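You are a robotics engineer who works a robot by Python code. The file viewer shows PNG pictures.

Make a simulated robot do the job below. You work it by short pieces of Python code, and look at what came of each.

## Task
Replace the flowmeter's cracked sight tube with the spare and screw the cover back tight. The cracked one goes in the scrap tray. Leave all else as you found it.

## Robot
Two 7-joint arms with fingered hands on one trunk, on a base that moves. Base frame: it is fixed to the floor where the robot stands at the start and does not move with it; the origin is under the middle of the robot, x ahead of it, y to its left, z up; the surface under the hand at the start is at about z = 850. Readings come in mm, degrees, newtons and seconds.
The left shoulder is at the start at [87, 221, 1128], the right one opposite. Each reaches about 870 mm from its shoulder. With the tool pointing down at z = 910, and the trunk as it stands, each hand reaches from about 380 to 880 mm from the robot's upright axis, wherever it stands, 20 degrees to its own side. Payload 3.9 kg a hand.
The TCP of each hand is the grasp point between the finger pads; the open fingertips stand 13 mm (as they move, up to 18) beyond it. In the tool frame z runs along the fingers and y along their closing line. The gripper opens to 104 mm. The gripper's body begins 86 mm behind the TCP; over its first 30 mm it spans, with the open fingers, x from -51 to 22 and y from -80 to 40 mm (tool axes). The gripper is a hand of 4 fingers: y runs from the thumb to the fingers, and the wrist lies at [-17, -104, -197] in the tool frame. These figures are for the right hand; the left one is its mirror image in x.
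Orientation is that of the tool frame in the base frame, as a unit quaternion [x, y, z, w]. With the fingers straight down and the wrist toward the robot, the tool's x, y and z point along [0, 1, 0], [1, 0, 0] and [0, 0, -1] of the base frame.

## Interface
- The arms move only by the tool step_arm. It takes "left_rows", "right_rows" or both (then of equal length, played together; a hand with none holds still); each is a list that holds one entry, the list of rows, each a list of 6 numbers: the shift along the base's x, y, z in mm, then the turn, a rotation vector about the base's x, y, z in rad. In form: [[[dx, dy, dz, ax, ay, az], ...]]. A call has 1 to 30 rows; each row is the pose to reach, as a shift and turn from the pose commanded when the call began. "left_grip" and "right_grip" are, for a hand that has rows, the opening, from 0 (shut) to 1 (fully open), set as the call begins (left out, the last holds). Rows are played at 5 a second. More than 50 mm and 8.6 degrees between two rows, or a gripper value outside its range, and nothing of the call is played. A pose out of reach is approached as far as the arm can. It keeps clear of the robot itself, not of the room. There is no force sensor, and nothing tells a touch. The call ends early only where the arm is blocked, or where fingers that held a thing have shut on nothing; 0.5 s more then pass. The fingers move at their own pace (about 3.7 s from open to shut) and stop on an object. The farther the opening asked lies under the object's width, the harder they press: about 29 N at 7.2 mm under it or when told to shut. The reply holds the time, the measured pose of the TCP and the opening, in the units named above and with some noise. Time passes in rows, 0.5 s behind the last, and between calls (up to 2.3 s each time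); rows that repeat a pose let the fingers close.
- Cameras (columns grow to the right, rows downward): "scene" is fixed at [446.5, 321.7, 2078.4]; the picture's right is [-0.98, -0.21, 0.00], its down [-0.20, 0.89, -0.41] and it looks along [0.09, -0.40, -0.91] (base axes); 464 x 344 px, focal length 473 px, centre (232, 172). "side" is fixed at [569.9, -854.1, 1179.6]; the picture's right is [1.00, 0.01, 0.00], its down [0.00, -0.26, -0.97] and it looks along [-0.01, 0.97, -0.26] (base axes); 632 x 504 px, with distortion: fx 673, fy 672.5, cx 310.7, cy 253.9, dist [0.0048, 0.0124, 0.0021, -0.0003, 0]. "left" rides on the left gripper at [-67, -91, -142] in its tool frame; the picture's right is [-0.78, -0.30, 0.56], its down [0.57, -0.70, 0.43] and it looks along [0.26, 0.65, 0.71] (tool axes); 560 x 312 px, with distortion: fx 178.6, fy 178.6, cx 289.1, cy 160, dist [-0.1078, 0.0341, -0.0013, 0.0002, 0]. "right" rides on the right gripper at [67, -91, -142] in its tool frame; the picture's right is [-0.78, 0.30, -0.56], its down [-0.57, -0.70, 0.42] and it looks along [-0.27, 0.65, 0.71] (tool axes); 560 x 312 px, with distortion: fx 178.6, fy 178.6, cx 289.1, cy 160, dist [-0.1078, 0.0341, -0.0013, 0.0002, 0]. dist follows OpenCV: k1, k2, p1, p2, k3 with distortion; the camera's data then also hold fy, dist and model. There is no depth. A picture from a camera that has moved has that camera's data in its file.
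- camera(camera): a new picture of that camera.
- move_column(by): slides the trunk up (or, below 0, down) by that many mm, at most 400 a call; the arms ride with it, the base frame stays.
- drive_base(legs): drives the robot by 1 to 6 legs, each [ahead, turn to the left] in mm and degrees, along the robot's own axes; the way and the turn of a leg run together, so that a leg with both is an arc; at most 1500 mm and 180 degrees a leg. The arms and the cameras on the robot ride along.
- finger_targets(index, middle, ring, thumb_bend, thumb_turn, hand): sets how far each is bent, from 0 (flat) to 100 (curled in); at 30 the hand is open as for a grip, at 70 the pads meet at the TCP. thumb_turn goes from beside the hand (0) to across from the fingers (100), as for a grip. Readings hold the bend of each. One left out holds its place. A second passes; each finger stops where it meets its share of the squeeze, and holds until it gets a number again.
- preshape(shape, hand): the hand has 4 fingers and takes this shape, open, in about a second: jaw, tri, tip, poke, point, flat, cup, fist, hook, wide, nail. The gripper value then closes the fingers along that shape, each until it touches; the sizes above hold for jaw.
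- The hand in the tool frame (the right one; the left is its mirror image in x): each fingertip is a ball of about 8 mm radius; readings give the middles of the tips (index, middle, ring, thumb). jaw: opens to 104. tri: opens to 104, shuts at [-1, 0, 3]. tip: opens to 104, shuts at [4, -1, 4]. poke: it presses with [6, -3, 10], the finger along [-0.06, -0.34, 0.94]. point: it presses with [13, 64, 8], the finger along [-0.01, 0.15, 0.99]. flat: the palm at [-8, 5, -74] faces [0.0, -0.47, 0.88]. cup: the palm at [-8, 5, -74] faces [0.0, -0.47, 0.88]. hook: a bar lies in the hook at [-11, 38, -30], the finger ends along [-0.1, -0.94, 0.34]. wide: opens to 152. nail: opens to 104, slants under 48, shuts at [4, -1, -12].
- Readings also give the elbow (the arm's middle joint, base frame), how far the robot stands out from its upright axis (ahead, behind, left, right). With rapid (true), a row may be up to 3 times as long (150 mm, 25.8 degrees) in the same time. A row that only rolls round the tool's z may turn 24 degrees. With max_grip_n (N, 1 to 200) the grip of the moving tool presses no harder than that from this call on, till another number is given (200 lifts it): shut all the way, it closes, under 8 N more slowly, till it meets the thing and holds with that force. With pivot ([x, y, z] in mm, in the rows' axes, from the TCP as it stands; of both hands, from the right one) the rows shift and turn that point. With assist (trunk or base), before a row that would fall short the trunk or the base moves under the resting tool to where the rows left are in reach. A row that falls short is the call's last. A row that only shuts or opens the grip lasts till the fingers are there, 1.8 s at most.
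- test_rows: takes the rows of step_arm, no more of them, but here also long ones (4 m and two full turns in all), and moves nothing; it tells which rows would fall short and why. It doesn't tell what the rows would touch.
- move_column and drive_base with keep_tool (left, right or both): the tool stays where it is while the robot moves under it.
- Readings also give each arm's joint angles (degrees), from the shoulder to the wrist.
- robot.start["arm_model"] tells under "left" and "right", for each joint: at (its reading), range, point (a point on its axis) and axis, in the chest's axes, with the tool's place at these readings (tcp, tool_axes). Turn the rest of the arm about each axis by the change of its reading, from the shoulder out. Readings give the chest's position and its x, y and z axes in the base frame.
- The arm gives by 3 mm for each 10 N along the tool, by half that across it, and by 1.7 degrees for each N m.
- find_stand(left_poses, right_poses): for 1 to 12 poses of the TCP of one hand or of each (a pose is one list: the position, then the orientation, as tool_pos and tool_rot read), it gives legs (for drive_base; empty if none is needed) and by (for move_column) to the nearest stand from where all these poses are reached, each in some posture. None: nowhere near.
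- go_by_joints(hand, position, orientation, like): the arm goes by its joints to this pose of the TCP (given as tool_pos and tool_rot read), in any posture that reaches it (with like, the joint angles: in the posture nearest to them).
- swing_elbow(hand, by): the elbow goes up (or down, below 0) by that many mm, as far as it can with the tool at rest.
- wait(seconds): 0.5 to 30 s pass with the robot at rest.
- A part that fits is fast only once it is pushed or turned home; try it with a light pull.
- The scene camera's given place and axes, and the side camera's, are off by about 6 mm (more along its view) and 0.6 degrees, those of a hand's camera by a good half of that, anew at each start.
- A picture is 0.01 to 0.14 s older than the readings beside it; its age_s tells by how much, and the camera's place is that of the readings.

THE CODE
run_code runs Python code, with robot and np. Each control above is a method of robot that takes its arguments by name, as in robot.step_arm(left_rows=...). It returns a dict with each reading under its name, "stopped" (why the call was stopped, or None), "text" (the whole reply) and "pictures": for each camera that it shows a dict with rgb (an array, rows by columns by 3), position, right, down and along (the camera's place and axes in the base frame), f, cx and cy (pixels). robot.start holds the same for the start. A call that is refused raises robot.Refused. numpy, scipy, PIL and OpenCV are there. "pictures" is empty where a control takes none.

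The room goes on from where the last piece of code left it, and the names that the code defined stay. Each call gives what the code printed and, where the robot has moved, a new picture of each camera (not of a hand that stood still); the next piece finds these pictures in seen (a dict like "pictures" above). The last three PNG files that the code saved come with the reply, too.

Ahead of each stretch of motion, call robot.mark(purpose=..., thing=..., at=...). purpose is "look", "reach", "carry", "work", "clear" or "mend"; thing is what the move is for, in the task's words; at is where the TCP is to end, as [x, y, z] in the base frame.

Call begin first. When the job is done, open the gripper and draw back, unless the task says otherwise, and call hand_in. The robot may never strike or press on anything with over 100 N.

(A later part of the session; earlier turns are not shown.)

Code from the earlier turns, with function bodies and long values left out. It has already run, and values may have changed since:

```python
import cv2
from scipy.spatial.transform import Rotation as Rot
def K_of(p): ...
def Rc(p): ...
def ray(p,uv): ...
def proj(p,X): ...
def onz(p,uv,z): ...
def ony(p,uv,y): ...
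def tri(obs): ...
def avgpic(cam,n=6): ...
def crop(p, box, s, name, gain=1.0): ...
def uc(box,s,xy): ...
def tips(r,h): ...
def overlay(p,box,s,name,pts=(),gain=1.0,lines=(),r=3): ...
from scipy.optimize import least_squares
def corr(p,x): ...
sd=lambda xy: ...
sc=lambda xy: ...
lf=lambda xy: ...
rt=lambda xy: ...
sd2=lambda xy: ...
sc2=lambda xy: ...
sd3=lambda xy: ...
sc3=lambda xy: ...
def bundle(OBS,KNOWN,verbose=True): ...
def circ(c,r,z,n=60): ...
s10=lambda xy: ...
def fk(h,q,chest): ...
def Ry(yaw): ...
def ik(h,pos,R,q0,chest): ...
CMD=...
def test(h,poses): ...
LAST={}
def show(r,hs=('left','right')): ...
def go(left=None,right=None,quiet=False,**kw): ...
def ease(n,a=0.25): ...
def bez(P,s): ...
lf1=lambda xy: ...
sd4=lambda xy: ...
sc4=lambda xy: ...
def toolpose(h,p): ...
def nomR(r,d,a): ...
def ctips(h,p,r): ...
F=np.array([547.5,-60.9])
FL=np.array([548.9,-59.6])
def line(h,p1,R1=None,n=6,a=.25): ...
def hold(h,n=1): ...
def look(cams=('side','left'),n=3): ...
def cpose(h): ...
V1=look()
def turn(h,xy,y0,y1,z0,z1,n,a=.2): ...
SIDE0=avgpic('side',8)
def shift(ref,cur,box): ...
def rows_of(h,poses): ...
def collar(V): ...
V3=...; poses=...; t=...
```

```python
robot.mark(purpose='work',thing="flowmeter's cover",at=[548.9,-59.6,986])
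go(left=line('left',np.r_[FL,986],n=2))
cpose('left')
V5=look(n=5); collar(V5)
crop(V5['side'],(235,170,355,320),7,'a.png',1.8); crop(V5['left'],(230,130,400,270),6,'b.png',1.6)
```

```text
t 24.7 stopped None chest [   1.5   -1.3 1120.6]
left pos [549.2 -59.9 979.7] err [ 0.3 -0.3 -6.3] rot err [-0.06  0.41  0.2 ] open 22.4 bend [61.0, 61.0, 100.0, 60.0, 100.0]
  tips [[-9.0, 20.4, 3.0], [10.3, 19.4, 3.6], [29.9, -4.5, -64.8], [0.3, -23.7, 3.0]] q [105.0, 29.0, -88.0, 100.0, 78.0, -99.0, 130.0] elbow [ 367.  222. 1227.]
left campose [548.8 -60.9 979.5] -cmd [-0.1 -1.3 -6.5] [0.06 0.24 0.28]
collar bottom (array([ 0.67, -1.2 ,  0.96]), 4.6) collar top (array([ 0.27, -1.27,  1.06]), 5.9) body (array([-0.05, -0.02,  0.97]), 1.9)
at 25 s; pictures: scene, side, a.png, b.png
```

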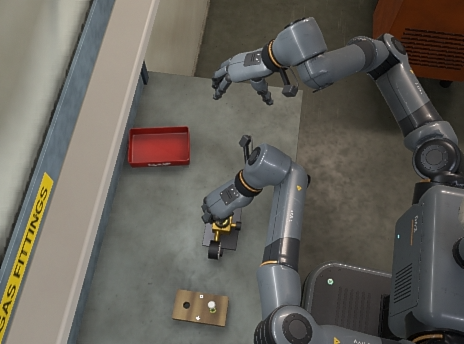

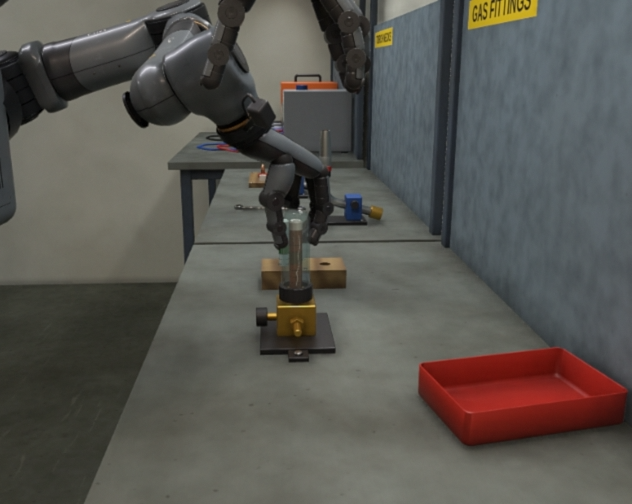

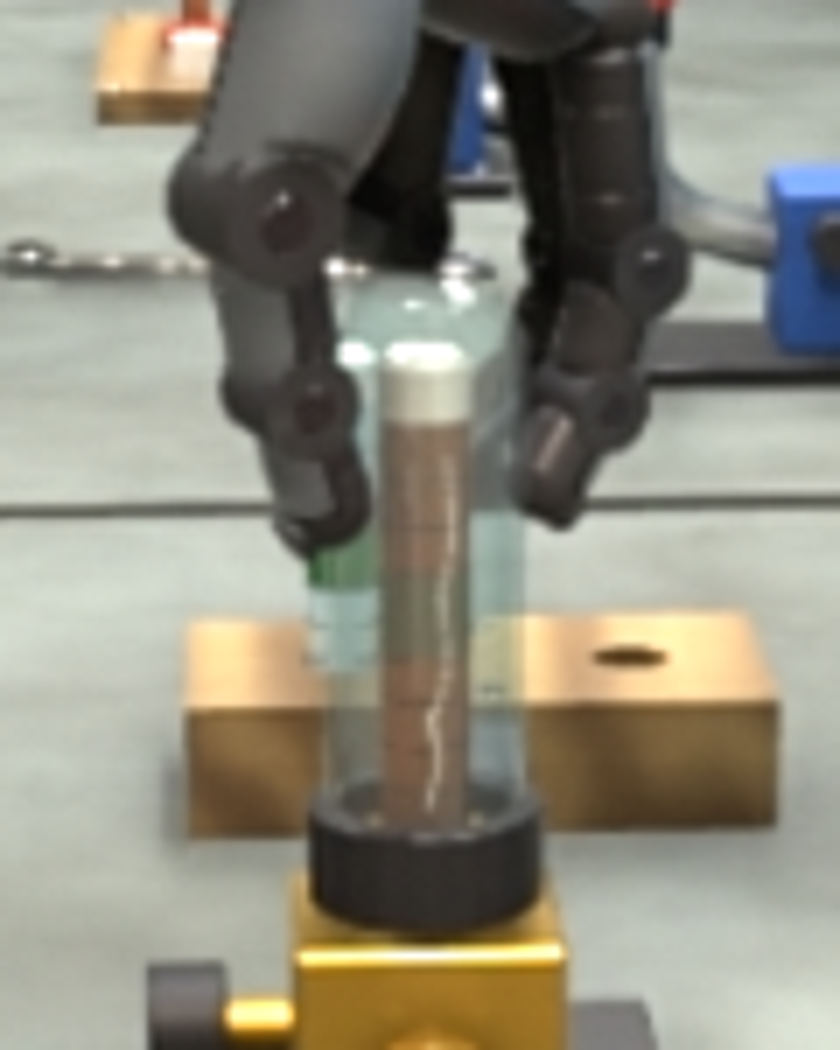

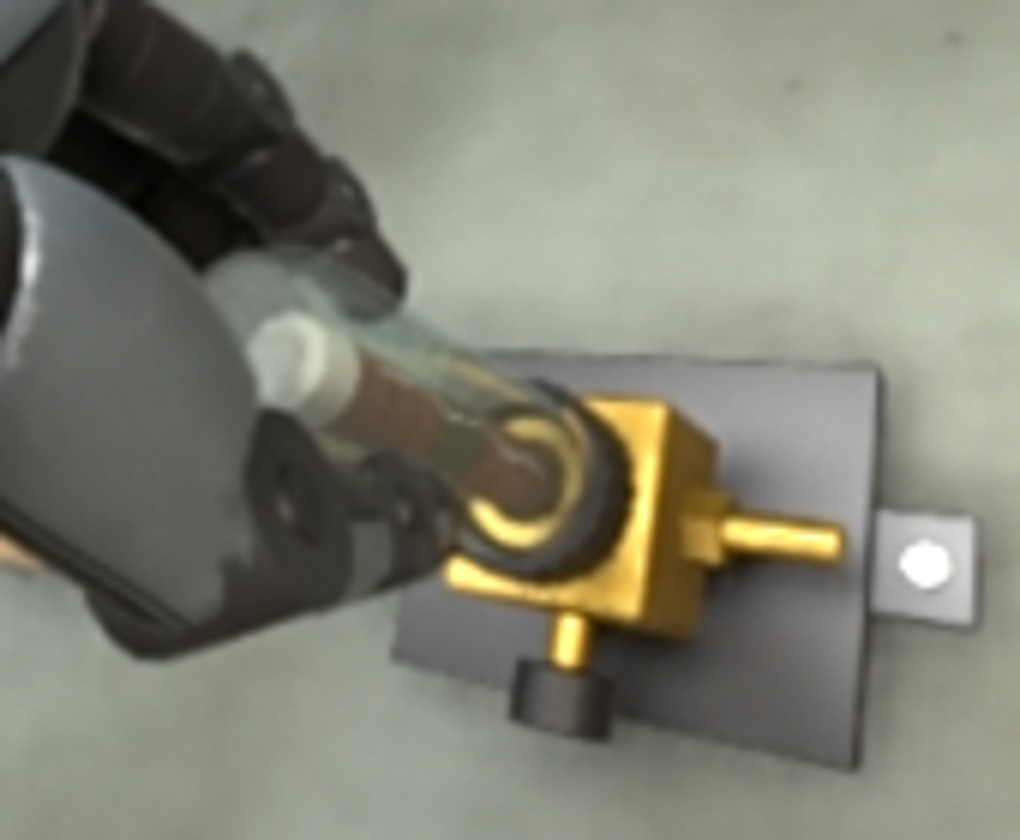

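```python
def unscrew_stroke(zend=984):
    poses=hold('left')+turn('left',FL,40,-150,CMD['left'][0][2],980,14)
    t=test('left',poses)
    assert t['text'].startswith('every')
    robot.mark(purpose='reach',thing="flowmeter's cover",at=[548.9,-59.6,980])
    r=go(left=poses,left_grip=0.48); assert not r['stopped']
    V=look(n=5); collar(V)
    go(left=hold('left'),left_grip=0.0)
    poses=turn('left',FL,-150,40,980,zend,18)
    t=test('left',poses)
    assert t['text'].startswith('every')
    robot.mark(purpose='work',thing="flowmeter's cover",at=[548.9,-59.6,zend])
    r=go(left=poses)
    cpose('left')
    V=look(n=5); collar(V)
    crop(V['side'],(235,170,355,320),7,'a.png',1.8); crop(V['left'],(230,130,400,270),6,'b.png',1.6)
    return V
V6=unscrew_stroke()
```

```text
every row is in reach
left fingertips at the last pose, as now bent (base frame): [[526.0, -62.0, 974.0], [537.0, -79.0, 974.0], [567.0, -83.0, 1043.0], [568.0, -48.0, 975.0]]
t 29.2 stopped None chest [-4.0000e-01 -3.0000e-01  1.1193e+03]
left pos [547.1 -60.1 977.8] err [-1.8 -0.5 -2.2] rot err [-0.08  0.31 -0.  ] open 50.4 bend [51.0, 51.0, 95.0, 51.0, 100.0]
  tips [[-9.5, 32.9, 4.7], [10.9, 33.3, 4.5], [29.9, -6.8, -54.5], [0.2, -34.8, 3.2]] q [91.0, 22.0, -63.0, 57.0, 124.0, -102.0, -89.0] elbow [ 382.  205. 1155.]
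collar bottom (array([ 0.74, -1.19,  1.03]), 4.5) collar top (array([ 0.11, -1.29,  1.1 ]), 5.8) body (array([ 0.01, -0.  ,  1.  ]), 0.5)
t 30.9 stopped None chest [-6.0000e-01 -4.0000e-01  1.1193e+03]
left pos [548.2 -60.4 979.6] err [-0.7 -0.8 -0.4] rot err [0.07 0.36 0.1 ] open 24.8 bend [60.0, 60.0, 98.0, 60.0, 100.0]
  tips [[-8.4, 21.2, 3.6], [10.3, 20.9, 4.1], [30.5, -6.8, -59.4], [0.3, -23.3, 2.8]] q [91.0, 22.0, -63.0, 57.0, 124.0, -102.0, -89.0] elbow [ 382.  205. 1155.]
every row is in reach
left fingertips at the last pose, as now bent (base frame): [[570.0, -53.0, 978.0], [557.0, -38.0, 978.0], [523.0, -41.0, 1041.0], [530.0, -75.0, 979.0]]
t 35.0 stopped None chest [ 1.1000e+00 -1.3000e+00  1.1198e+03]
left pos [549.6 -60.2 980.4] err [ 0.7 -0.6 -3.6] rot err [0.  0.  0.2] open 23.8 bend [61.0, 61.0, 100.0, 60.0, 100.0]
  tips [[-9.1, 19.8, 4.0], [10.6, 19.7, 3.3], [29.3, -4.5, -64.1], [-0.9, -23.1, 3.3]] q [107.0, 29.0, -90.0, 100.0, 79.0, -98.0, 131.0] elbow [ 364.  217. 1238.]
left campose [549.5 -62.7 980.8] -cmd [ 0.6 -3.1 -3.2] [ 0.08 -0.07  0.3 ]
collar bottom (array([ 1.58, -1.61,  0.76]), 10.2) collar top (array([ 0.11, -2.09,  1.04]), 7.4) body (array([-0.06, -0.02,  0.97]), 1.9)
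at 35 s; pictures: scene, side, a.png, b.png
```

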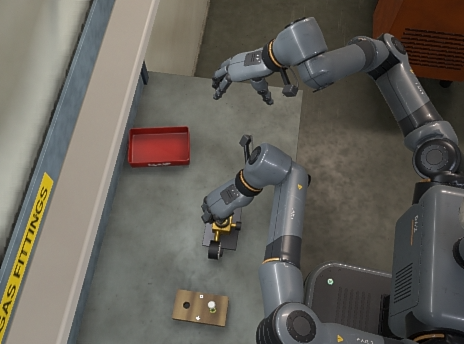

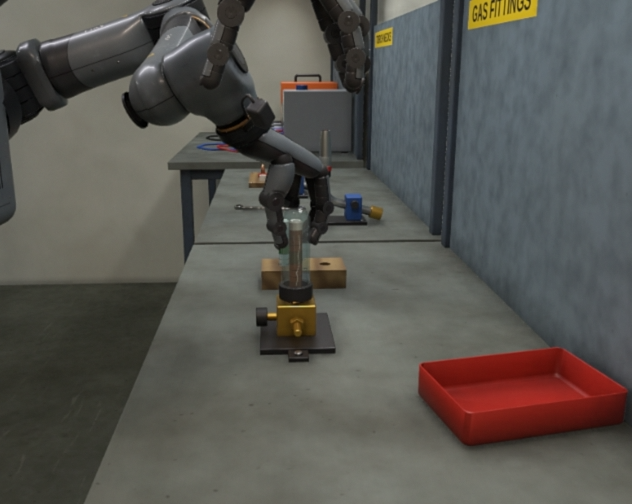

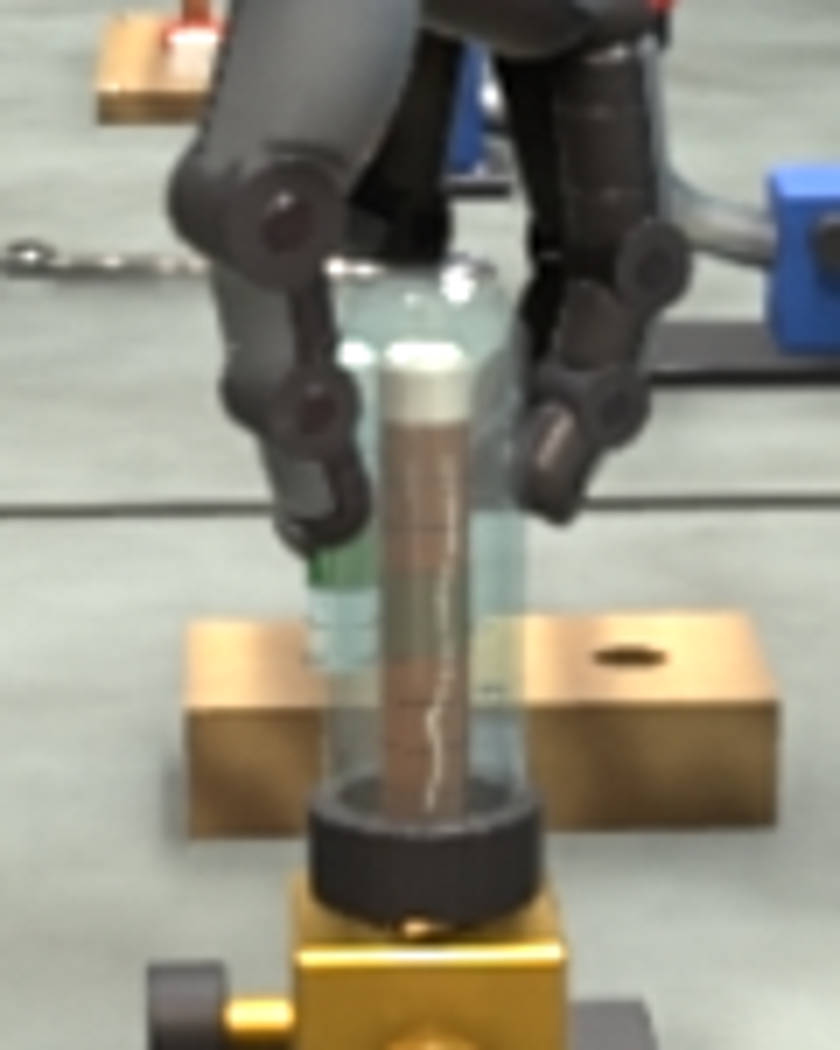

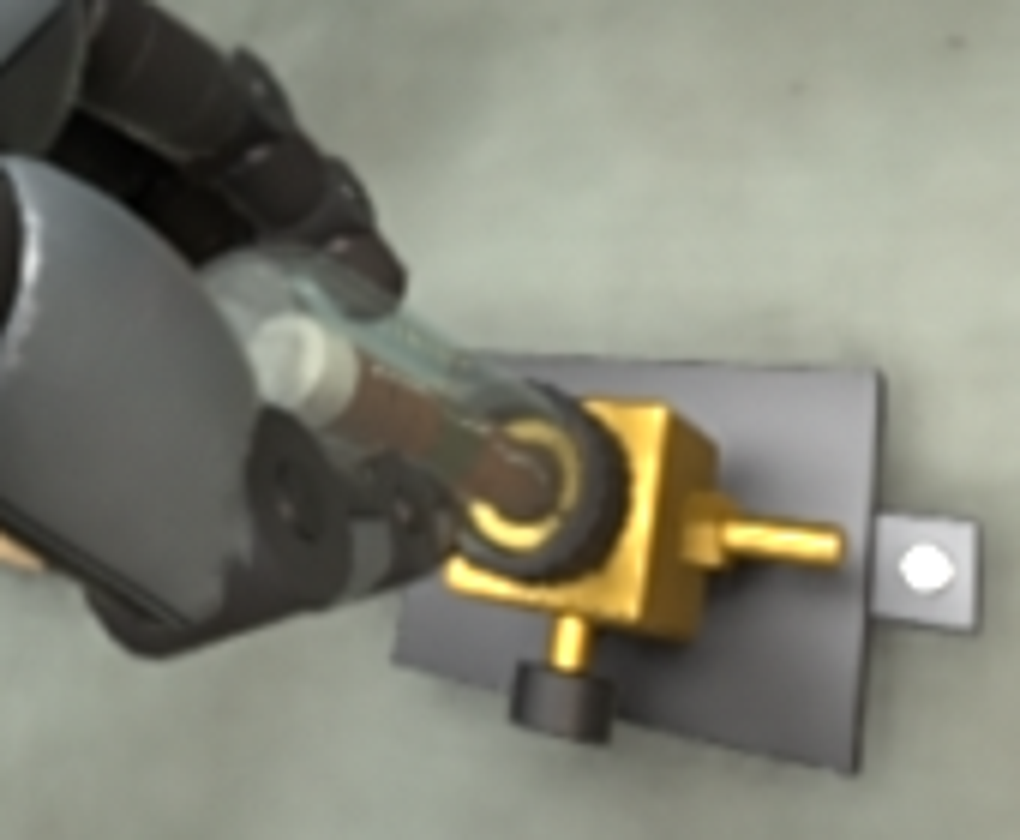

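```python
V7=unscrew_stroke(984.5)
```

```text
every row is in reach
left fingertips at the last pose, as now bent (base frame): [[526.0, -62.0, 974.0], [536.0, -79.0, 974.0], [567.0, -83.0, 1042.0], [567.0, -47.0, 975.0]]
t 39.4 stopped None chest [ 0.0000e+00 -3.0000e-01  1.1201e+03]
left pos [548.1 -59.  978.7] err [-0.8  0.6 -1.3] rot err [-0.04  0.16  0.16] open 50.2 bend [51.0, 51.0, 95.0, 50.0, 100.0]
  tips [[-9.7, 32.8, 3.2], [11.0, 33.4, 4.4], [30.1, -7.1, -52.8], [0.8, -33.8, 2.7]] q [92.0, 22.0, -64.0, 58.0, 126.0, -101.0, -90.0] elbow [ 382.  208. 1159.]
collar bottom (array([0.72, 0.66, 0.6 ]), 8.9) collar top (array([ 0.04, -1.98,  1.07]), 7.1) body (array([-0., -0.,  1.]), 0.5)
t 41.1 stopped None chest [-3.0000e-01 -0.0000e+00  1.1201e+03]
left pos [547.9 -58.6 978.4] err [-1.   1.  -1.6] rot err [0.16 0.04 0.25] open 26.6 bend [60.0, 60.0, 98.0, 60.0, 100.0]
  tips [[-9.2, 19.7, 4.1], [10.9, 20.8, 3.8], [29.8, -7.3, -58.9], [0.2, -23.1, 3.2]] q [92.0, 22.0, -64.0, 58.0, 125.0, -101.0, -89.0] elbow [ 382.  208. 1159.]
every row is in reach
left fingertips at the last pose, as now bent (base frame): [[569.0, -54.0, 979.0], [557.0, -38.0, 979.0], [523.0, -41.0, 1042.0], [530.0, -75.0, 980.0]]
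t 45.2 stopped None chest [   2.2   -1.2 1121.1]
left pos [551.  -61.9 978.8] err [ 2.1 -2.3 -5.7] rot err [-0.15 -0.06 -0.05] open 24.0 bend [61.0, 60.0, 100.0, 60.0, 100.0]
  tips [[-9.2, 19.7, 4.1], [10.9, 20.8, 3.8], [30.4, -4.5, -64.5], [0.2, -23.1, 3.2]] q [110.0, 29.0, -92.0, 100.0, 81.0, -95.0, 131.0] elbow [ 363.  217. 1247.]
left campose [549.  -64.  980.8] -cmd [ 0.1 -4.4 -3.7] [-0.09 -0.18  0.08]
collar bottom (array([ 0.82, -1.51,  0.96]), 6.6) collar top (array([ 0.22, -2.72,  1.07]), 7.3) body (array([-0.06, -0.02,  0.97]), 1.9)
at 45 s; pictures: scene, side, a.png, b.png
```

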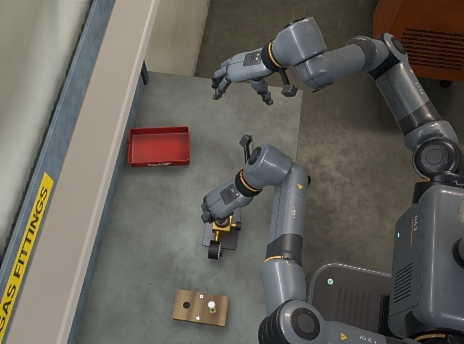

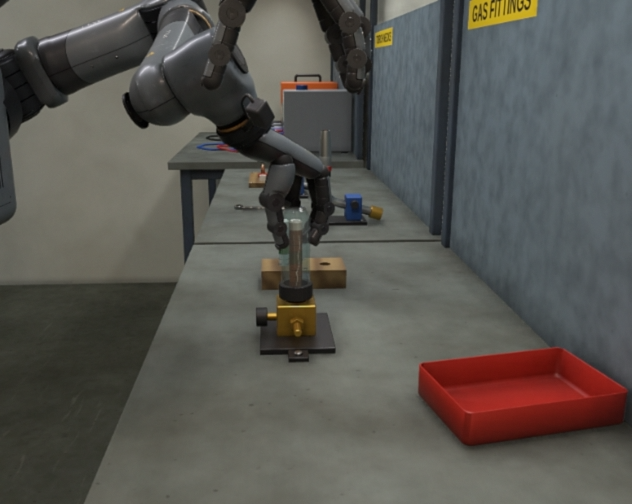

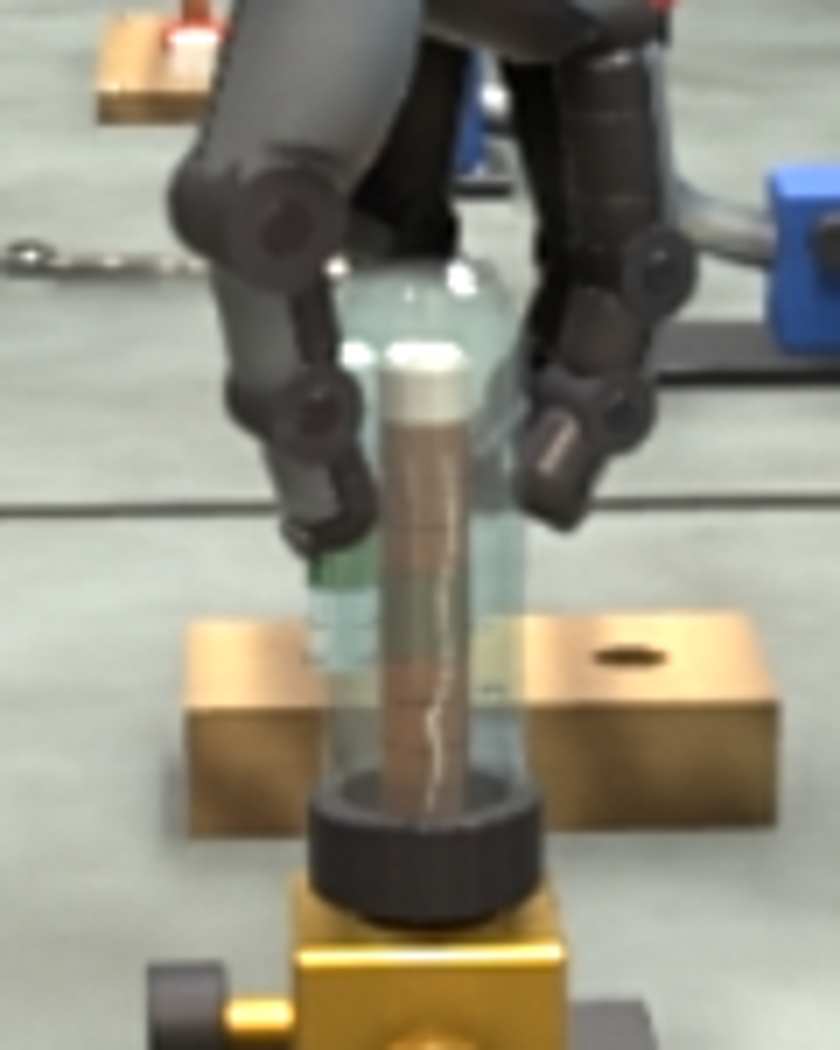

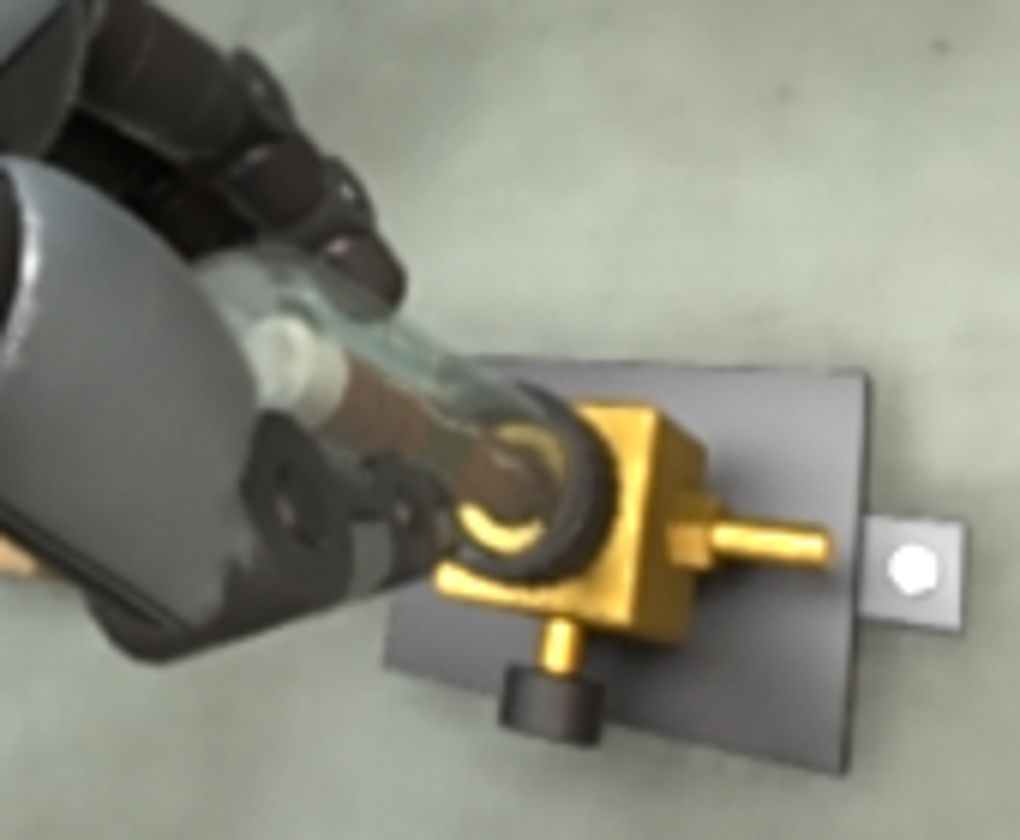

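```python
def hand_offset(ref,cur,box,z=890):
    # base-frame xy by which the hand stands off the pose of the reference picture
    v,res=shift(ref,cur,box); c=np.array([(box[0]+box[2])/2,(box[1]+box[3])/2])
    d=onz(ref,c,z)-onz(ref,c+v[:2],z); return d[:2].round(2),res
BOXL=(337,190,385,250)
print('V3 vs V1',hand_offset(V1['left'],V3['left'],BOXL))
def unscrew_stroke(zend=984):
    poses=hold('left')+turn('left',FL,40,-150,CMD['left'][0][2],980,14)
    t=test('left',poses)
    assert t['text'].startswith('every')
    robot.mark(purpose='reach',thing="flowmeter's cover",at=[548.9,-59.6,980])
    r=go(left=poses,left_grip=0.48); assert not r['stopped']
    V=look(n=4); collar(V)
    d,res=hand_offset(V1['left'],V['left'],BOXL); print('offset',d,res)
    d=np.clip(d,-2,2)
    if np.linalg.norm(d)<0.7:
        d=d*0; go(left=hold('left'),left_grip=0.0)
    else:
        go(left=[(np.r_[FL-d,980],Ry(-150))]*2,left_grip=0.0)
    Vg=look(n=4); print('offset gripped',hand_offset(V1['left'],Vg['left'],BOXL))
    assert LAST['r']['left_opening']<29
    poses=[(p-np.r_[d*(1-s),0],R) for (p,R),s in zip(turn('left',FL,-150,40,980,zend,18),ease(18,.2))]
    t=test('left',poses)
    assert t['text'].startswith('every')
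    robot.mark(purpose='work',thing="flowmeter's cover",at=[548.9,-59.6,zend])
    r=go(left=poses)
    cpose('left')
    V=look(n=5); collar(V)
    crop(V['side'],(235,170,355,320),7,'a.png',1.8); crop(V['left'],(230,130,400,270),6,'b.png',1.6)
    return Vg,V
V8g,V8=unscrew_stroke(984.5)
```

```text
V3 vs V1 (array([-0.42, -1.03]), 2.9)
every row is in reach
left fingertips at the last pose, as now bent (base frame): [[526.0, -62.0, 974.0], [535.0, -80.0, 974.0], [567.0, -84.0, 1043.0], [568.0, -48.0, 975.0]]
t 49.7 stopped None chest [7.0000e-01 8.0000e-01 1.1215e+03]
left pos [547.  -58.4 977.3] err [-1.9  1.2 -2.7] rot err [ 0.1  -0.06 -0.26] open 49.7 bend [51.0, 51.0, 95.0, 51.0, 100.0]
  tips [[-10.1, 32.8, 3.5], [10.9, 33.4, 4.4], [29.8, -7.4, -54.2], [0.4, -33.9, 2.9]] q [92.0, 22.0, -65.0, 58.0, 126.0, -101.0, -90.0] elbow [ 379.  208. 1162.]
collar bottom (array([ 0.92, -1.45,  0.99]), 6.5) collar top (array([ 0.05, -2.77,  1.09]), 7.3) body (array([-0., -0.,  1.]), 0.5)
offset [-1.03  0.71] 3.0
t 50.6 stopped None chest [6.0000e-01 8.0000e-01 1.1215e+03]
left pos [550.  -59.7 979.1] err [ 0.1  0.6 -0.9] rot err [ 0.   0.  -0.1] open 30.3 bend [58.0, 58.0, 95.0, 57.0, 100.0]
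  tips [[-8.7, 23.9, 3.7], [10.9, 23.1, 4.0], [29.8, -7.4, -54.2], [-0.4, -25.5, 3.3]] q [92.0, 22.0, -65.0, 57.0, 126.0, -101.0, -90.0] elbow [ 382.  205. 1161.]
offset gripped (array([ 0.44, -0.52]), 2.5)
Traceback (most recent call last):
  File "code19", line 32, in <module>
    V8g,V8=unscrew_stroke(984.5)
           ~~~~~~~~~~~~~~^^^^^^^
  File "code19", line 22, in unscrew_stroke
    assert LAST['r']['left_opening']<29
           ^^^^^^^^^^^^^^^^^^^^^^^^^^^^
AssertionError
at 51 s; pictures: scene, left, side
```

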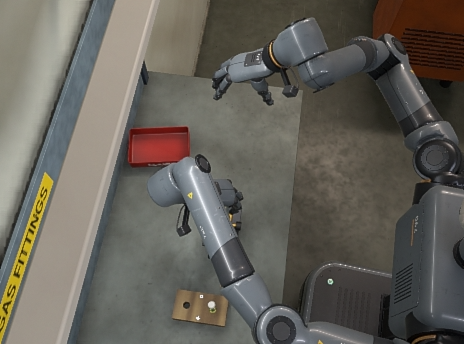

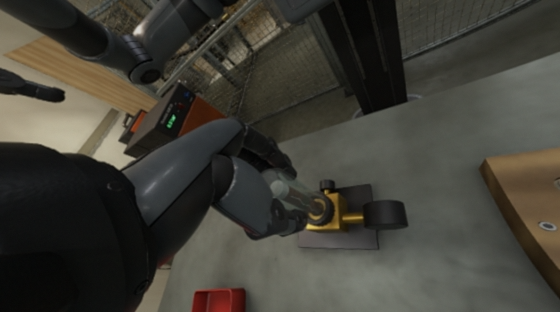

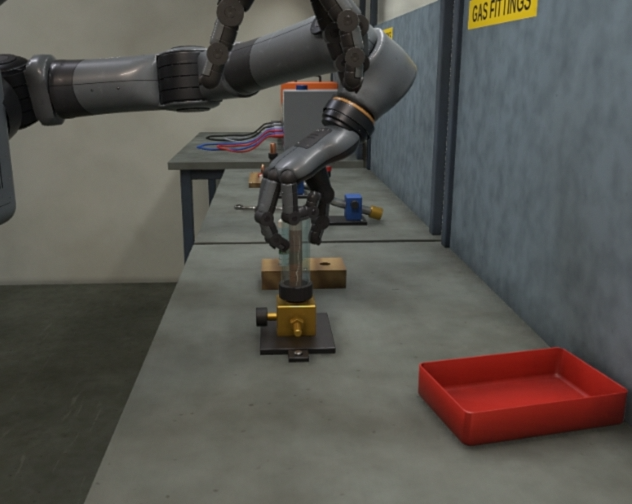

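```python
d=FL-CMD['left'][0][:2]; zend=984.5
poses=hold('left')+[(p-np.r_[d*(1-s),0],R) for (p,R),s in zip(turn('left',FL,-150,40,980,zend,18),ease(18,.2))]
t=test('left',poses)
assert t['text'].startswith('every')
robot.mark(purpose='work',thing="flowmeter's cover",at=[548.9,-59.6,zend])
r=go(left=poses,left_grip=0.0)
cpose('left')
V8=look(n=5); collar(V8)
crop(V8['side'],(235,170,355,320),7,'a.png',1.8); crop(V8['left'],(230,130,400,270),6,'b.png',1.6)
```

```text
every row is in reach
left fingertips at the last pose, as now bent (base frame): [[571.0, -52.0, 979.0], [559.0, -37.0, 979.0], [523.0, -41.0, 1037.0], [529.0, -76.0, 980.0]]
t 54.7 stopped None chest [   1.2   -1.2 1120. ]
left pos [547.2 -61.3 979.6] err [-1.7 -1.7 -4.9] rot err [-0.21  0.35  0.2 ] open 22.6 bend [60.0, 61.0, 100.0, 60.0, 100.0]
  tips [[-8.9, 20.8, 4.1], [10.9, 19.5, 4.6], [30.0, -3.6, -65.7], [1.1, -21.5, 3.3]] q [113.0, 30.0, -95.0, 101.0, 84.0, -93.0, 132.0] elbow [ 357.  216. 1259.]
left campose [547.4 -62.7 979.2] -cmd [-1.5 -3.1 -5.3] [-0.25  0.16  0.17]
collar bottom (array([ 0.58, -1.43,  0.81]), 8.3) collar top (array([ 0.09, -3.59,  1.07]), 7.4) body (array([-0.05, -0.02,  0.96]), 1.9)
at 55 s; pictures: scene, left, side, a.png, b.png
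```

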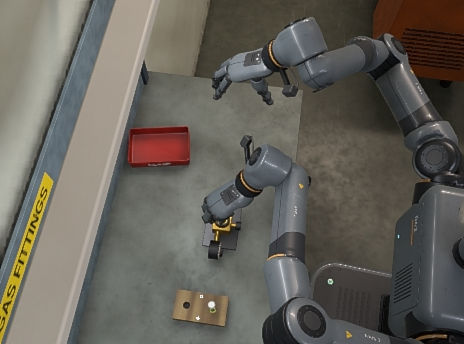

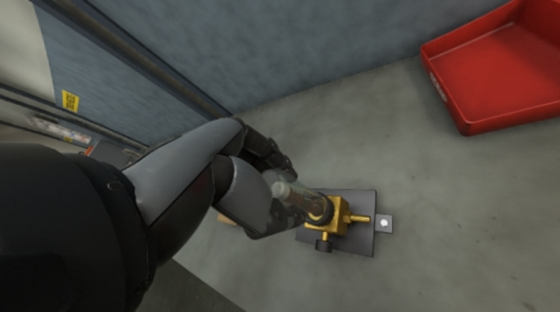

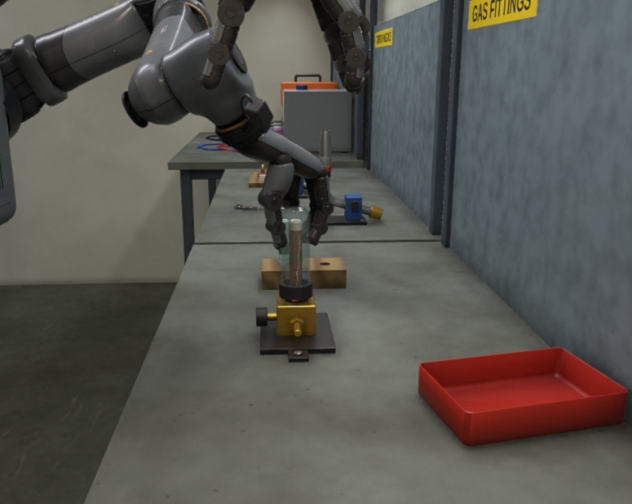

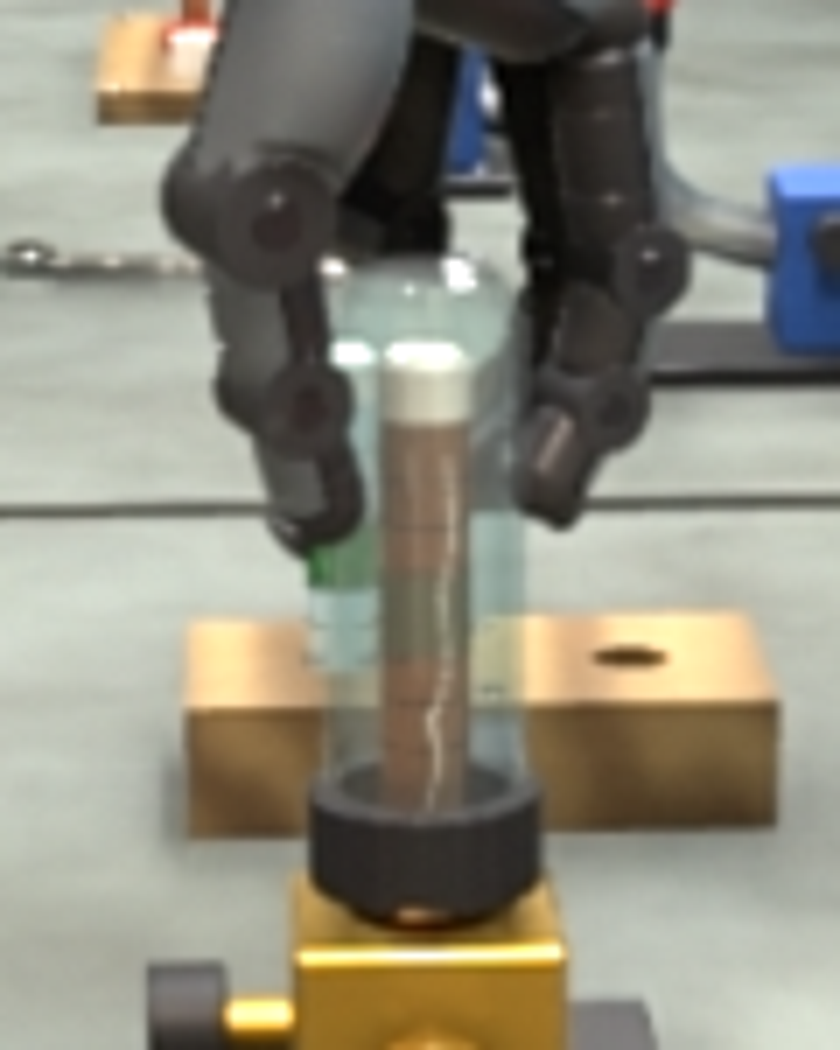

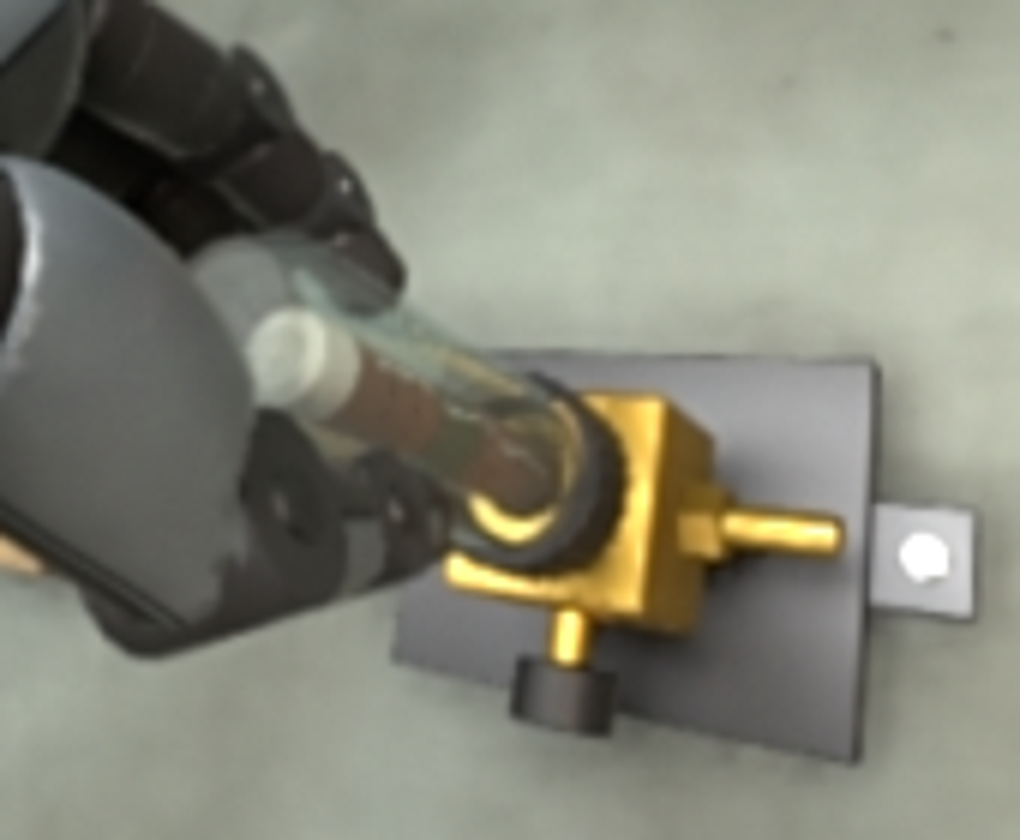

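```python
def collar_rise(V):
    best=None
    ref=np.asarray(SIDE0['rgb'],np.float32); cur=np.asarray(V['side']['rgb'],np.float32)
    t=ref[283:295,278:290]; m=cv2.matchTemplate(cur[260:298,276:292],t,cv2.TM_CCOEFF_NORMED)
    iy,ix=np.unravel_index(m.argmax(),m.shape); k=iy+260-283
    v,res=shift(SIDE0,{'rgb':np.roll(cur,-k,0)},(278,283,290,295))
    print('collar rise mm',round(-(v[1]+k)*1.3,2),'dx px',v[0],res); return -(v[1]+k)*1.3
YAW={'left':40}
def unscrew_stroke(z0,y1=80,pull=4.5):
    n=int(np.ceil((YAW['left']+150)/14))
    poses=hold('left')+turn('left',FL,YAW['left'],-150,CMD['left'][0][2],z0,n)
    t=test('left',poses)
    assert t['text'].startswith('every')
    robot.mark(purpose='reach',thing="flowmeter's cover",at=[548.9,-59.6,z0])
    r=go(left=poses,left_grip=0.48); assert not r['stopped']; YAW['left']=-150
    go(left=hold('left'),left_grip=0.0)
    poses=turn('left',FL,-150,y1,z0,z0+pull,20)
    t=test('left',poses)
    assert t['text'].startswith('every')
    robot.mark(purpose='work',thing="flowmeter's cover",at=[548.9,-59.6,z0+pull])
    r=go(left=poses); YAW['left']=y1
    cpose('left')
    V=look(n=5); collar_rise(V)
    crop(V['side'],(235,170,355,320),7,'a.png',1.8); crop(V['left'],(230,130,400,270),6,'b.png',1.6)
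    return V
collar_rise(V8)
FL=np.array([549.1,-59.9])
V9=unscrew_stroke(984)
```

```text
collar rise mm 4.67 dx px 0.09 7.4
every row is in reach
left fingertips at the last pose, as now bent (base frame): [[526.0, -63.0, 978.0], [536.0, -80.0, 978.0], [567.0, -84.0, 1047.0], [568.0, -50.0, 979.0]]
t 59.1 stopped None chest [1.0000e+00 2.0000e-01 1.1205e+03]
left pos [548.4 -60.1 982.7] err [-0.7 -0.2 -1.3] rot err [-0.08  0.31  0.1 ] open 49.1 bend [51.0, 51.0, 95.0, 50.0, 100.0]
  tips [[-10.3, 31.8, 3.8], [10.8, 32.5, 3.5], [30.2, -6.6, -54.8], [-0.3, -34.7, 2.4]] q [92.0, 22.0, -65.0, 57.0, 126.0, -101.0, -90.0] elbow [ 381.  206. 1164.]
t 60.8 stopped None chest [   1.2   -0.  1120.4]
left pos [548.8 -60.1 982.2] err [-0.3 -0.2 -1.8] rot err [0.11 0.2  0.25] open 28.1 bend [61.0, 61.0, 98.0, 59.0, 100.0]
  tips [[-9.5, 20.9, 3.1], [11.5, 20.4, 3.1], [30.4, -6.8, -57.8], [-0.7, -23.2, 2.7]] q [92.0, 22.0, -65.0, 57.0, 126.0, -101.0, -89.0] elbow [ 381.  206. 1164.]
every row is in reach
left fingertips at the last pose, as now bent (base frame): [[561.0, -41.0, 984.0], [541.0, -39.0, 983.0], [518.0, -62.0, 1045.0], [545.0, -83.0, 985.0]]
t 65.3 stopped None chest [-1.2000e+00 -1.1000e+00  1.1187e+03]
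left pos [549.1 -61.  986.9] err [ 0.  -1.1 -1.6] rot err [0.   0.   0.13] open 24.9 bend [60.0, 61.0, 100.0, 60.0, 100.0]
  tips [[-9.7, 21.0, 4.6], [11.5, 20.4, 3.1], [30.5, -3.7, -65.0], [0.5, -21.7, 2.8]] q [123.0, 14.0, -105.0, 76.0, 114.0, -100.0, 153.0] elbow [ 334.  127. 1277.]
left campose [549.5 -60.2 987.3] -cmd [ 0.4 -0.3 -1.2] [ 0.19 -0.01 -0.01]
collar rise mm 8.59 dx px 0.32 7.9
at 65 s; pictures: scene, left, side, a.png, b.png
```

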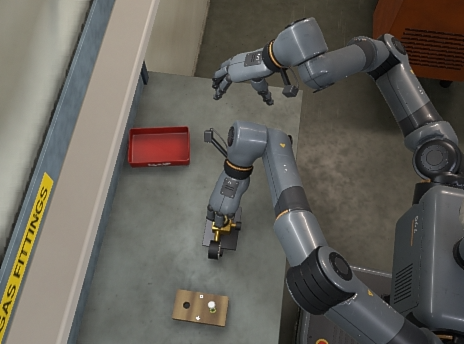

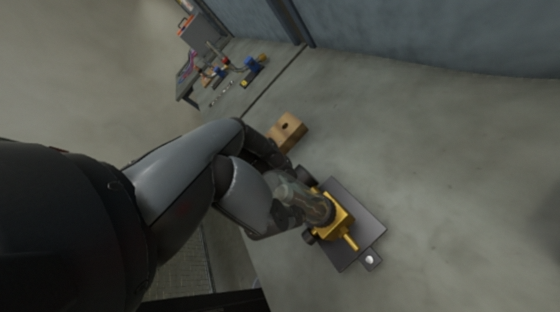

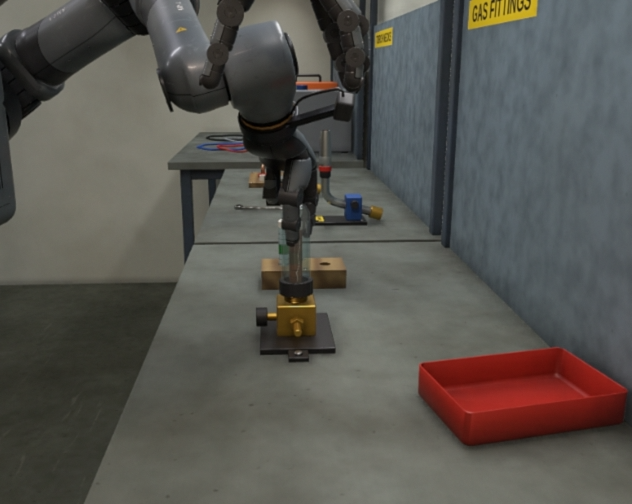

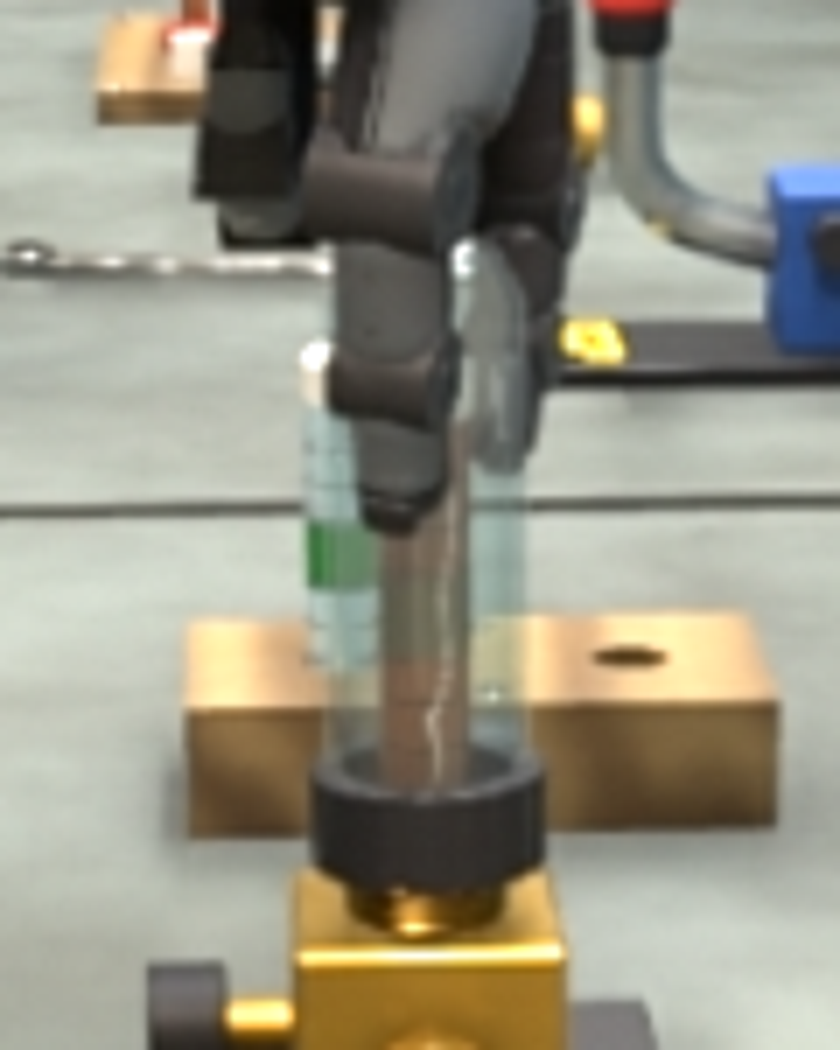

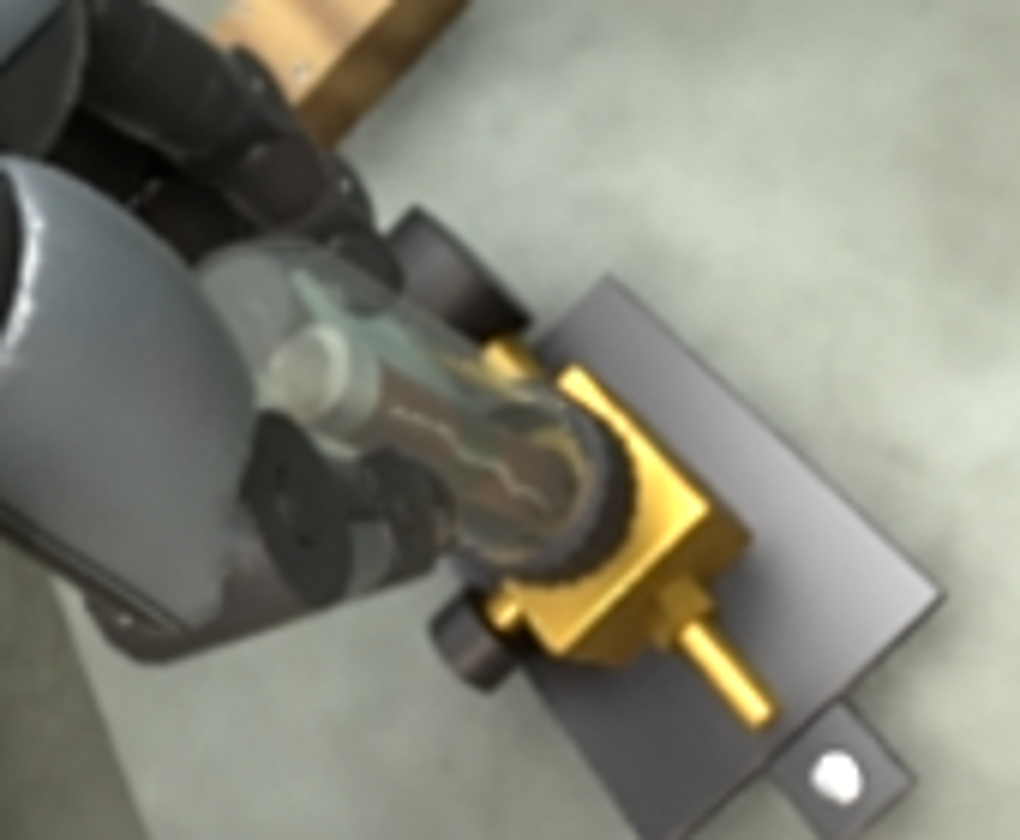

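```python
def Rside(a):
    a=np.radians(a); z=np.array([np.cos(a),np.sin(a),0]); x=np.array([0,0,1.]); return Rot.from_matrix(np.c_[x,np.cross(z,x),z])
def sm(t): t=np.clip(t,0,1); return t*t*(3-2*t)
def trap(t,a=.25):
    t=float(np.clip(t,0,1)); v=1/(1-a)
    return v*t*t/(2*a) if t<a else (1-v*(1-t)**2/(2*a) if t>1-a else v*(t-a/2))
def steps(h,poses):
    ps=[tuple(CMD[h])]+list(poses)
    return max(np.linalg.norm(a[0]-b[0]) for a,b in zip(ps,ps[1:])).round(1),np.degrees(max((a[1]*b[1].inv()).magnitude() for a,b in zip(ps,ps[1:]))).round(1)
def slerp(Ra,Rb,s): return Rot.from_rotvec((Rb*Ra.inv()).as_rotvec()*s)*Ra
PARK=np.array([520,340,1110.])
N=28
lp=[]
for i in range(1,N+1):
    z=988.5+(1110-988.5)*trap(i/15)
    s=trap((i-14)/14,.3)
    yaw=80+(-15-80)*trap((i-2)/26,.15)
    lp.append((np.r_[FL+(PARK[:2]-FL)*s,z],Ry(yaw)))
for a in (50,60,70,80):
    RS=Rside(a); zt=RS.apply([0,0,1]); G=np.r_[F+[.8,.3],976]; PRE=G-55*zt
    p0,r0=CMD['right']
    rp=[(bez([p0,[530,-330,1060],G-190*zt,PRE],trap(i/N,.2)),slerp(r0,RS,trap(i/22,.2))) for i in range(1,N+1)]
    print(a,steps('left',lp),steps('right',rp))
    print(robot.test_rows(left_rows=rows_of('left',lp),right_rows=rows_of('right',rp))['text'])
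    TR=np.array([776,-230,867.]); SP=np.array([523,156.5,935])
    seq=rp[3::4]+[(G,RS),(G+[0,0,60],RS),((G+TR)/2+[0,0,110],slerp(RS,Ry(-45),.5)),(TR+[0,0,60],Ry(-45)),(TR,Ry(-45)),(TR+[0,0,100],Ry(-45)),(np.array([640,-30,1030]),Ry(10)),(SP+[0,0,60],Ry(60)),(SP,Ry(60)),(SP+[0,0,100],Ry(60)),(np.r_[F,1030],Ry(30)),(np.r_[F,980],Ry(30))]
    lseq=lp[3::4]+[lp[-1]]*(len(seq)-7)
    print(robot.test_rows(left_rows=rows_of('left',lseq),right_rows=rows_of('right',seq))['text'])
```

```text
50 (np.float64(40.9), np.float64(4.3)) (np.float64(15.0), np.float64(5.5))
every row is in reach
left fingertips at the last pose, as now bent (base frame): [[537.0, 326.0, 1104.0], [541.0, 345.0, 1104.0], [523.0, 370.0, 1173.0], [498.0, 345.0, 1106.0]]
right fingertips at the last pose, as now bent (base frame): [[560.0, -138.0, 989.0], [561.0, -138.0, 966.0], [559.0, -141.0, 942.0], [467.0, -63.0, 977.0]]
every row is in reach
left fingertips at the last pose, as now bent (base frame): [[537.0, 326.0, 1104.0], [541.0, 345.0, 1104.0], [523.0, 370.0, 1173.0], [498.0, 345.0, 1106.0]]
right fingertips at the last pose, as now bent (base frame): [[592.0, -21.0, 978.0], [605.0, -40.0, 977.0], [617.0, -61.0, 981.0], [495.0, -91.0, 980.0]]
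60 (np.float64(40.9), np.float64(4.3)) (np.float64(15.4), np.float64(5.3))
every row is in reach
left fingertips at the last pose, as now bent (base frame): [[537.0, 326.0, 1104.0], [541.0, 345.0, 1104.0], [523.0, 370.0, 1173.0], [498.0, 345.0, 1106.0]]
right fingertips at the last pose, as now bent (base frame): [[573.0, -135.0, 989.0], [575.0, -135.0, 966.0], [572.0, -138.0, 942.0], [469.0, -77.0, 977.0]]
every row is in reach
left fingertips at the last pose, as now bent (base frame): [[537.0, 326.0, 1104.0], [541.0, 345.0, 1104.0], [523.0, 370.0, 1173.0], [498.0, 345.0, 1106.0]]
right fingertips at the last pose, as now bent (base frame): [[592.0, -21.0, 978.0], [605.0, -40.0, 977.0], [617.0, -61.0, 981.0], [495.0, -91.0, 980.0]]
70 (np.float64(40.9), np.float64(4.3)) (np.float64(15.7), np.float64(5.2))
every row is in reach
left fingertips at the last pose, as now bent (base frame): [[537.0, 326.0, 1104.0], [541.0, 345.0, 1104.0], [523.0, 370.0, 1173.0], [498.0, 345.0, 1106.0]]
right fingertips at the last pose, as now bent (base frame): [[586.0, -129.0, 989.0], [587.0, -129.0, 966.0], [586.0, -133.0, 942.0], [473.0, -90.0, 977.0]]
every row is in reach
left fingertips at the last pose, as now bent (base frame): [[537.0, 326.0, 1104.0], [541.0, 345.0, 1104.0], [523.0, 370.0, 1173.0], [498.0, 345.0, 1106.0]]
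right fingertips at the last pose, as now bent (base frame): [[592.0, -21.0, 978.0], [605.0, -40.0, 977.0], [617.0, -61.0, 981.0], [495.0, -91.0, 980.0]]
80 (np.float64(40.9), np.float64(4.3)) (np.float64(15.8), np.float64(5.1))
every row is in reach
left fingertips at the last pose, as now bent (base frame): [[537.0, 326.0, 1104.0], [541.0, 345.0, 1104.0], [523.0, 370.0, 1173.0], [498.0, 345.0, 1106.0]]
right fingertips at the last pose, as now bent (base frame): [[597.0, -122.0, 989.0], [598.0, -121.0, 966.0], [598.0, -125.0, 942.0], [480.0, -103.0, 977.0]]
every row is in reach
left fingertips at the last pose, as now bent (base frame): [[537.0, 326.0, 1104.0], [541.0, 345.0, 1104.0], [523.0, 370.0, 1173.0], [498.0, 345.0, 1106.0]]
right fingertips at the last pose, as now bent (base frame): [[592.0, -21.0, 978.0], [605.0, -40.0, 977.0], [617.0, -61.0, 981.0], [495.0, -91.0, 980.0]]
at 65 s; pictures: scene, side
```

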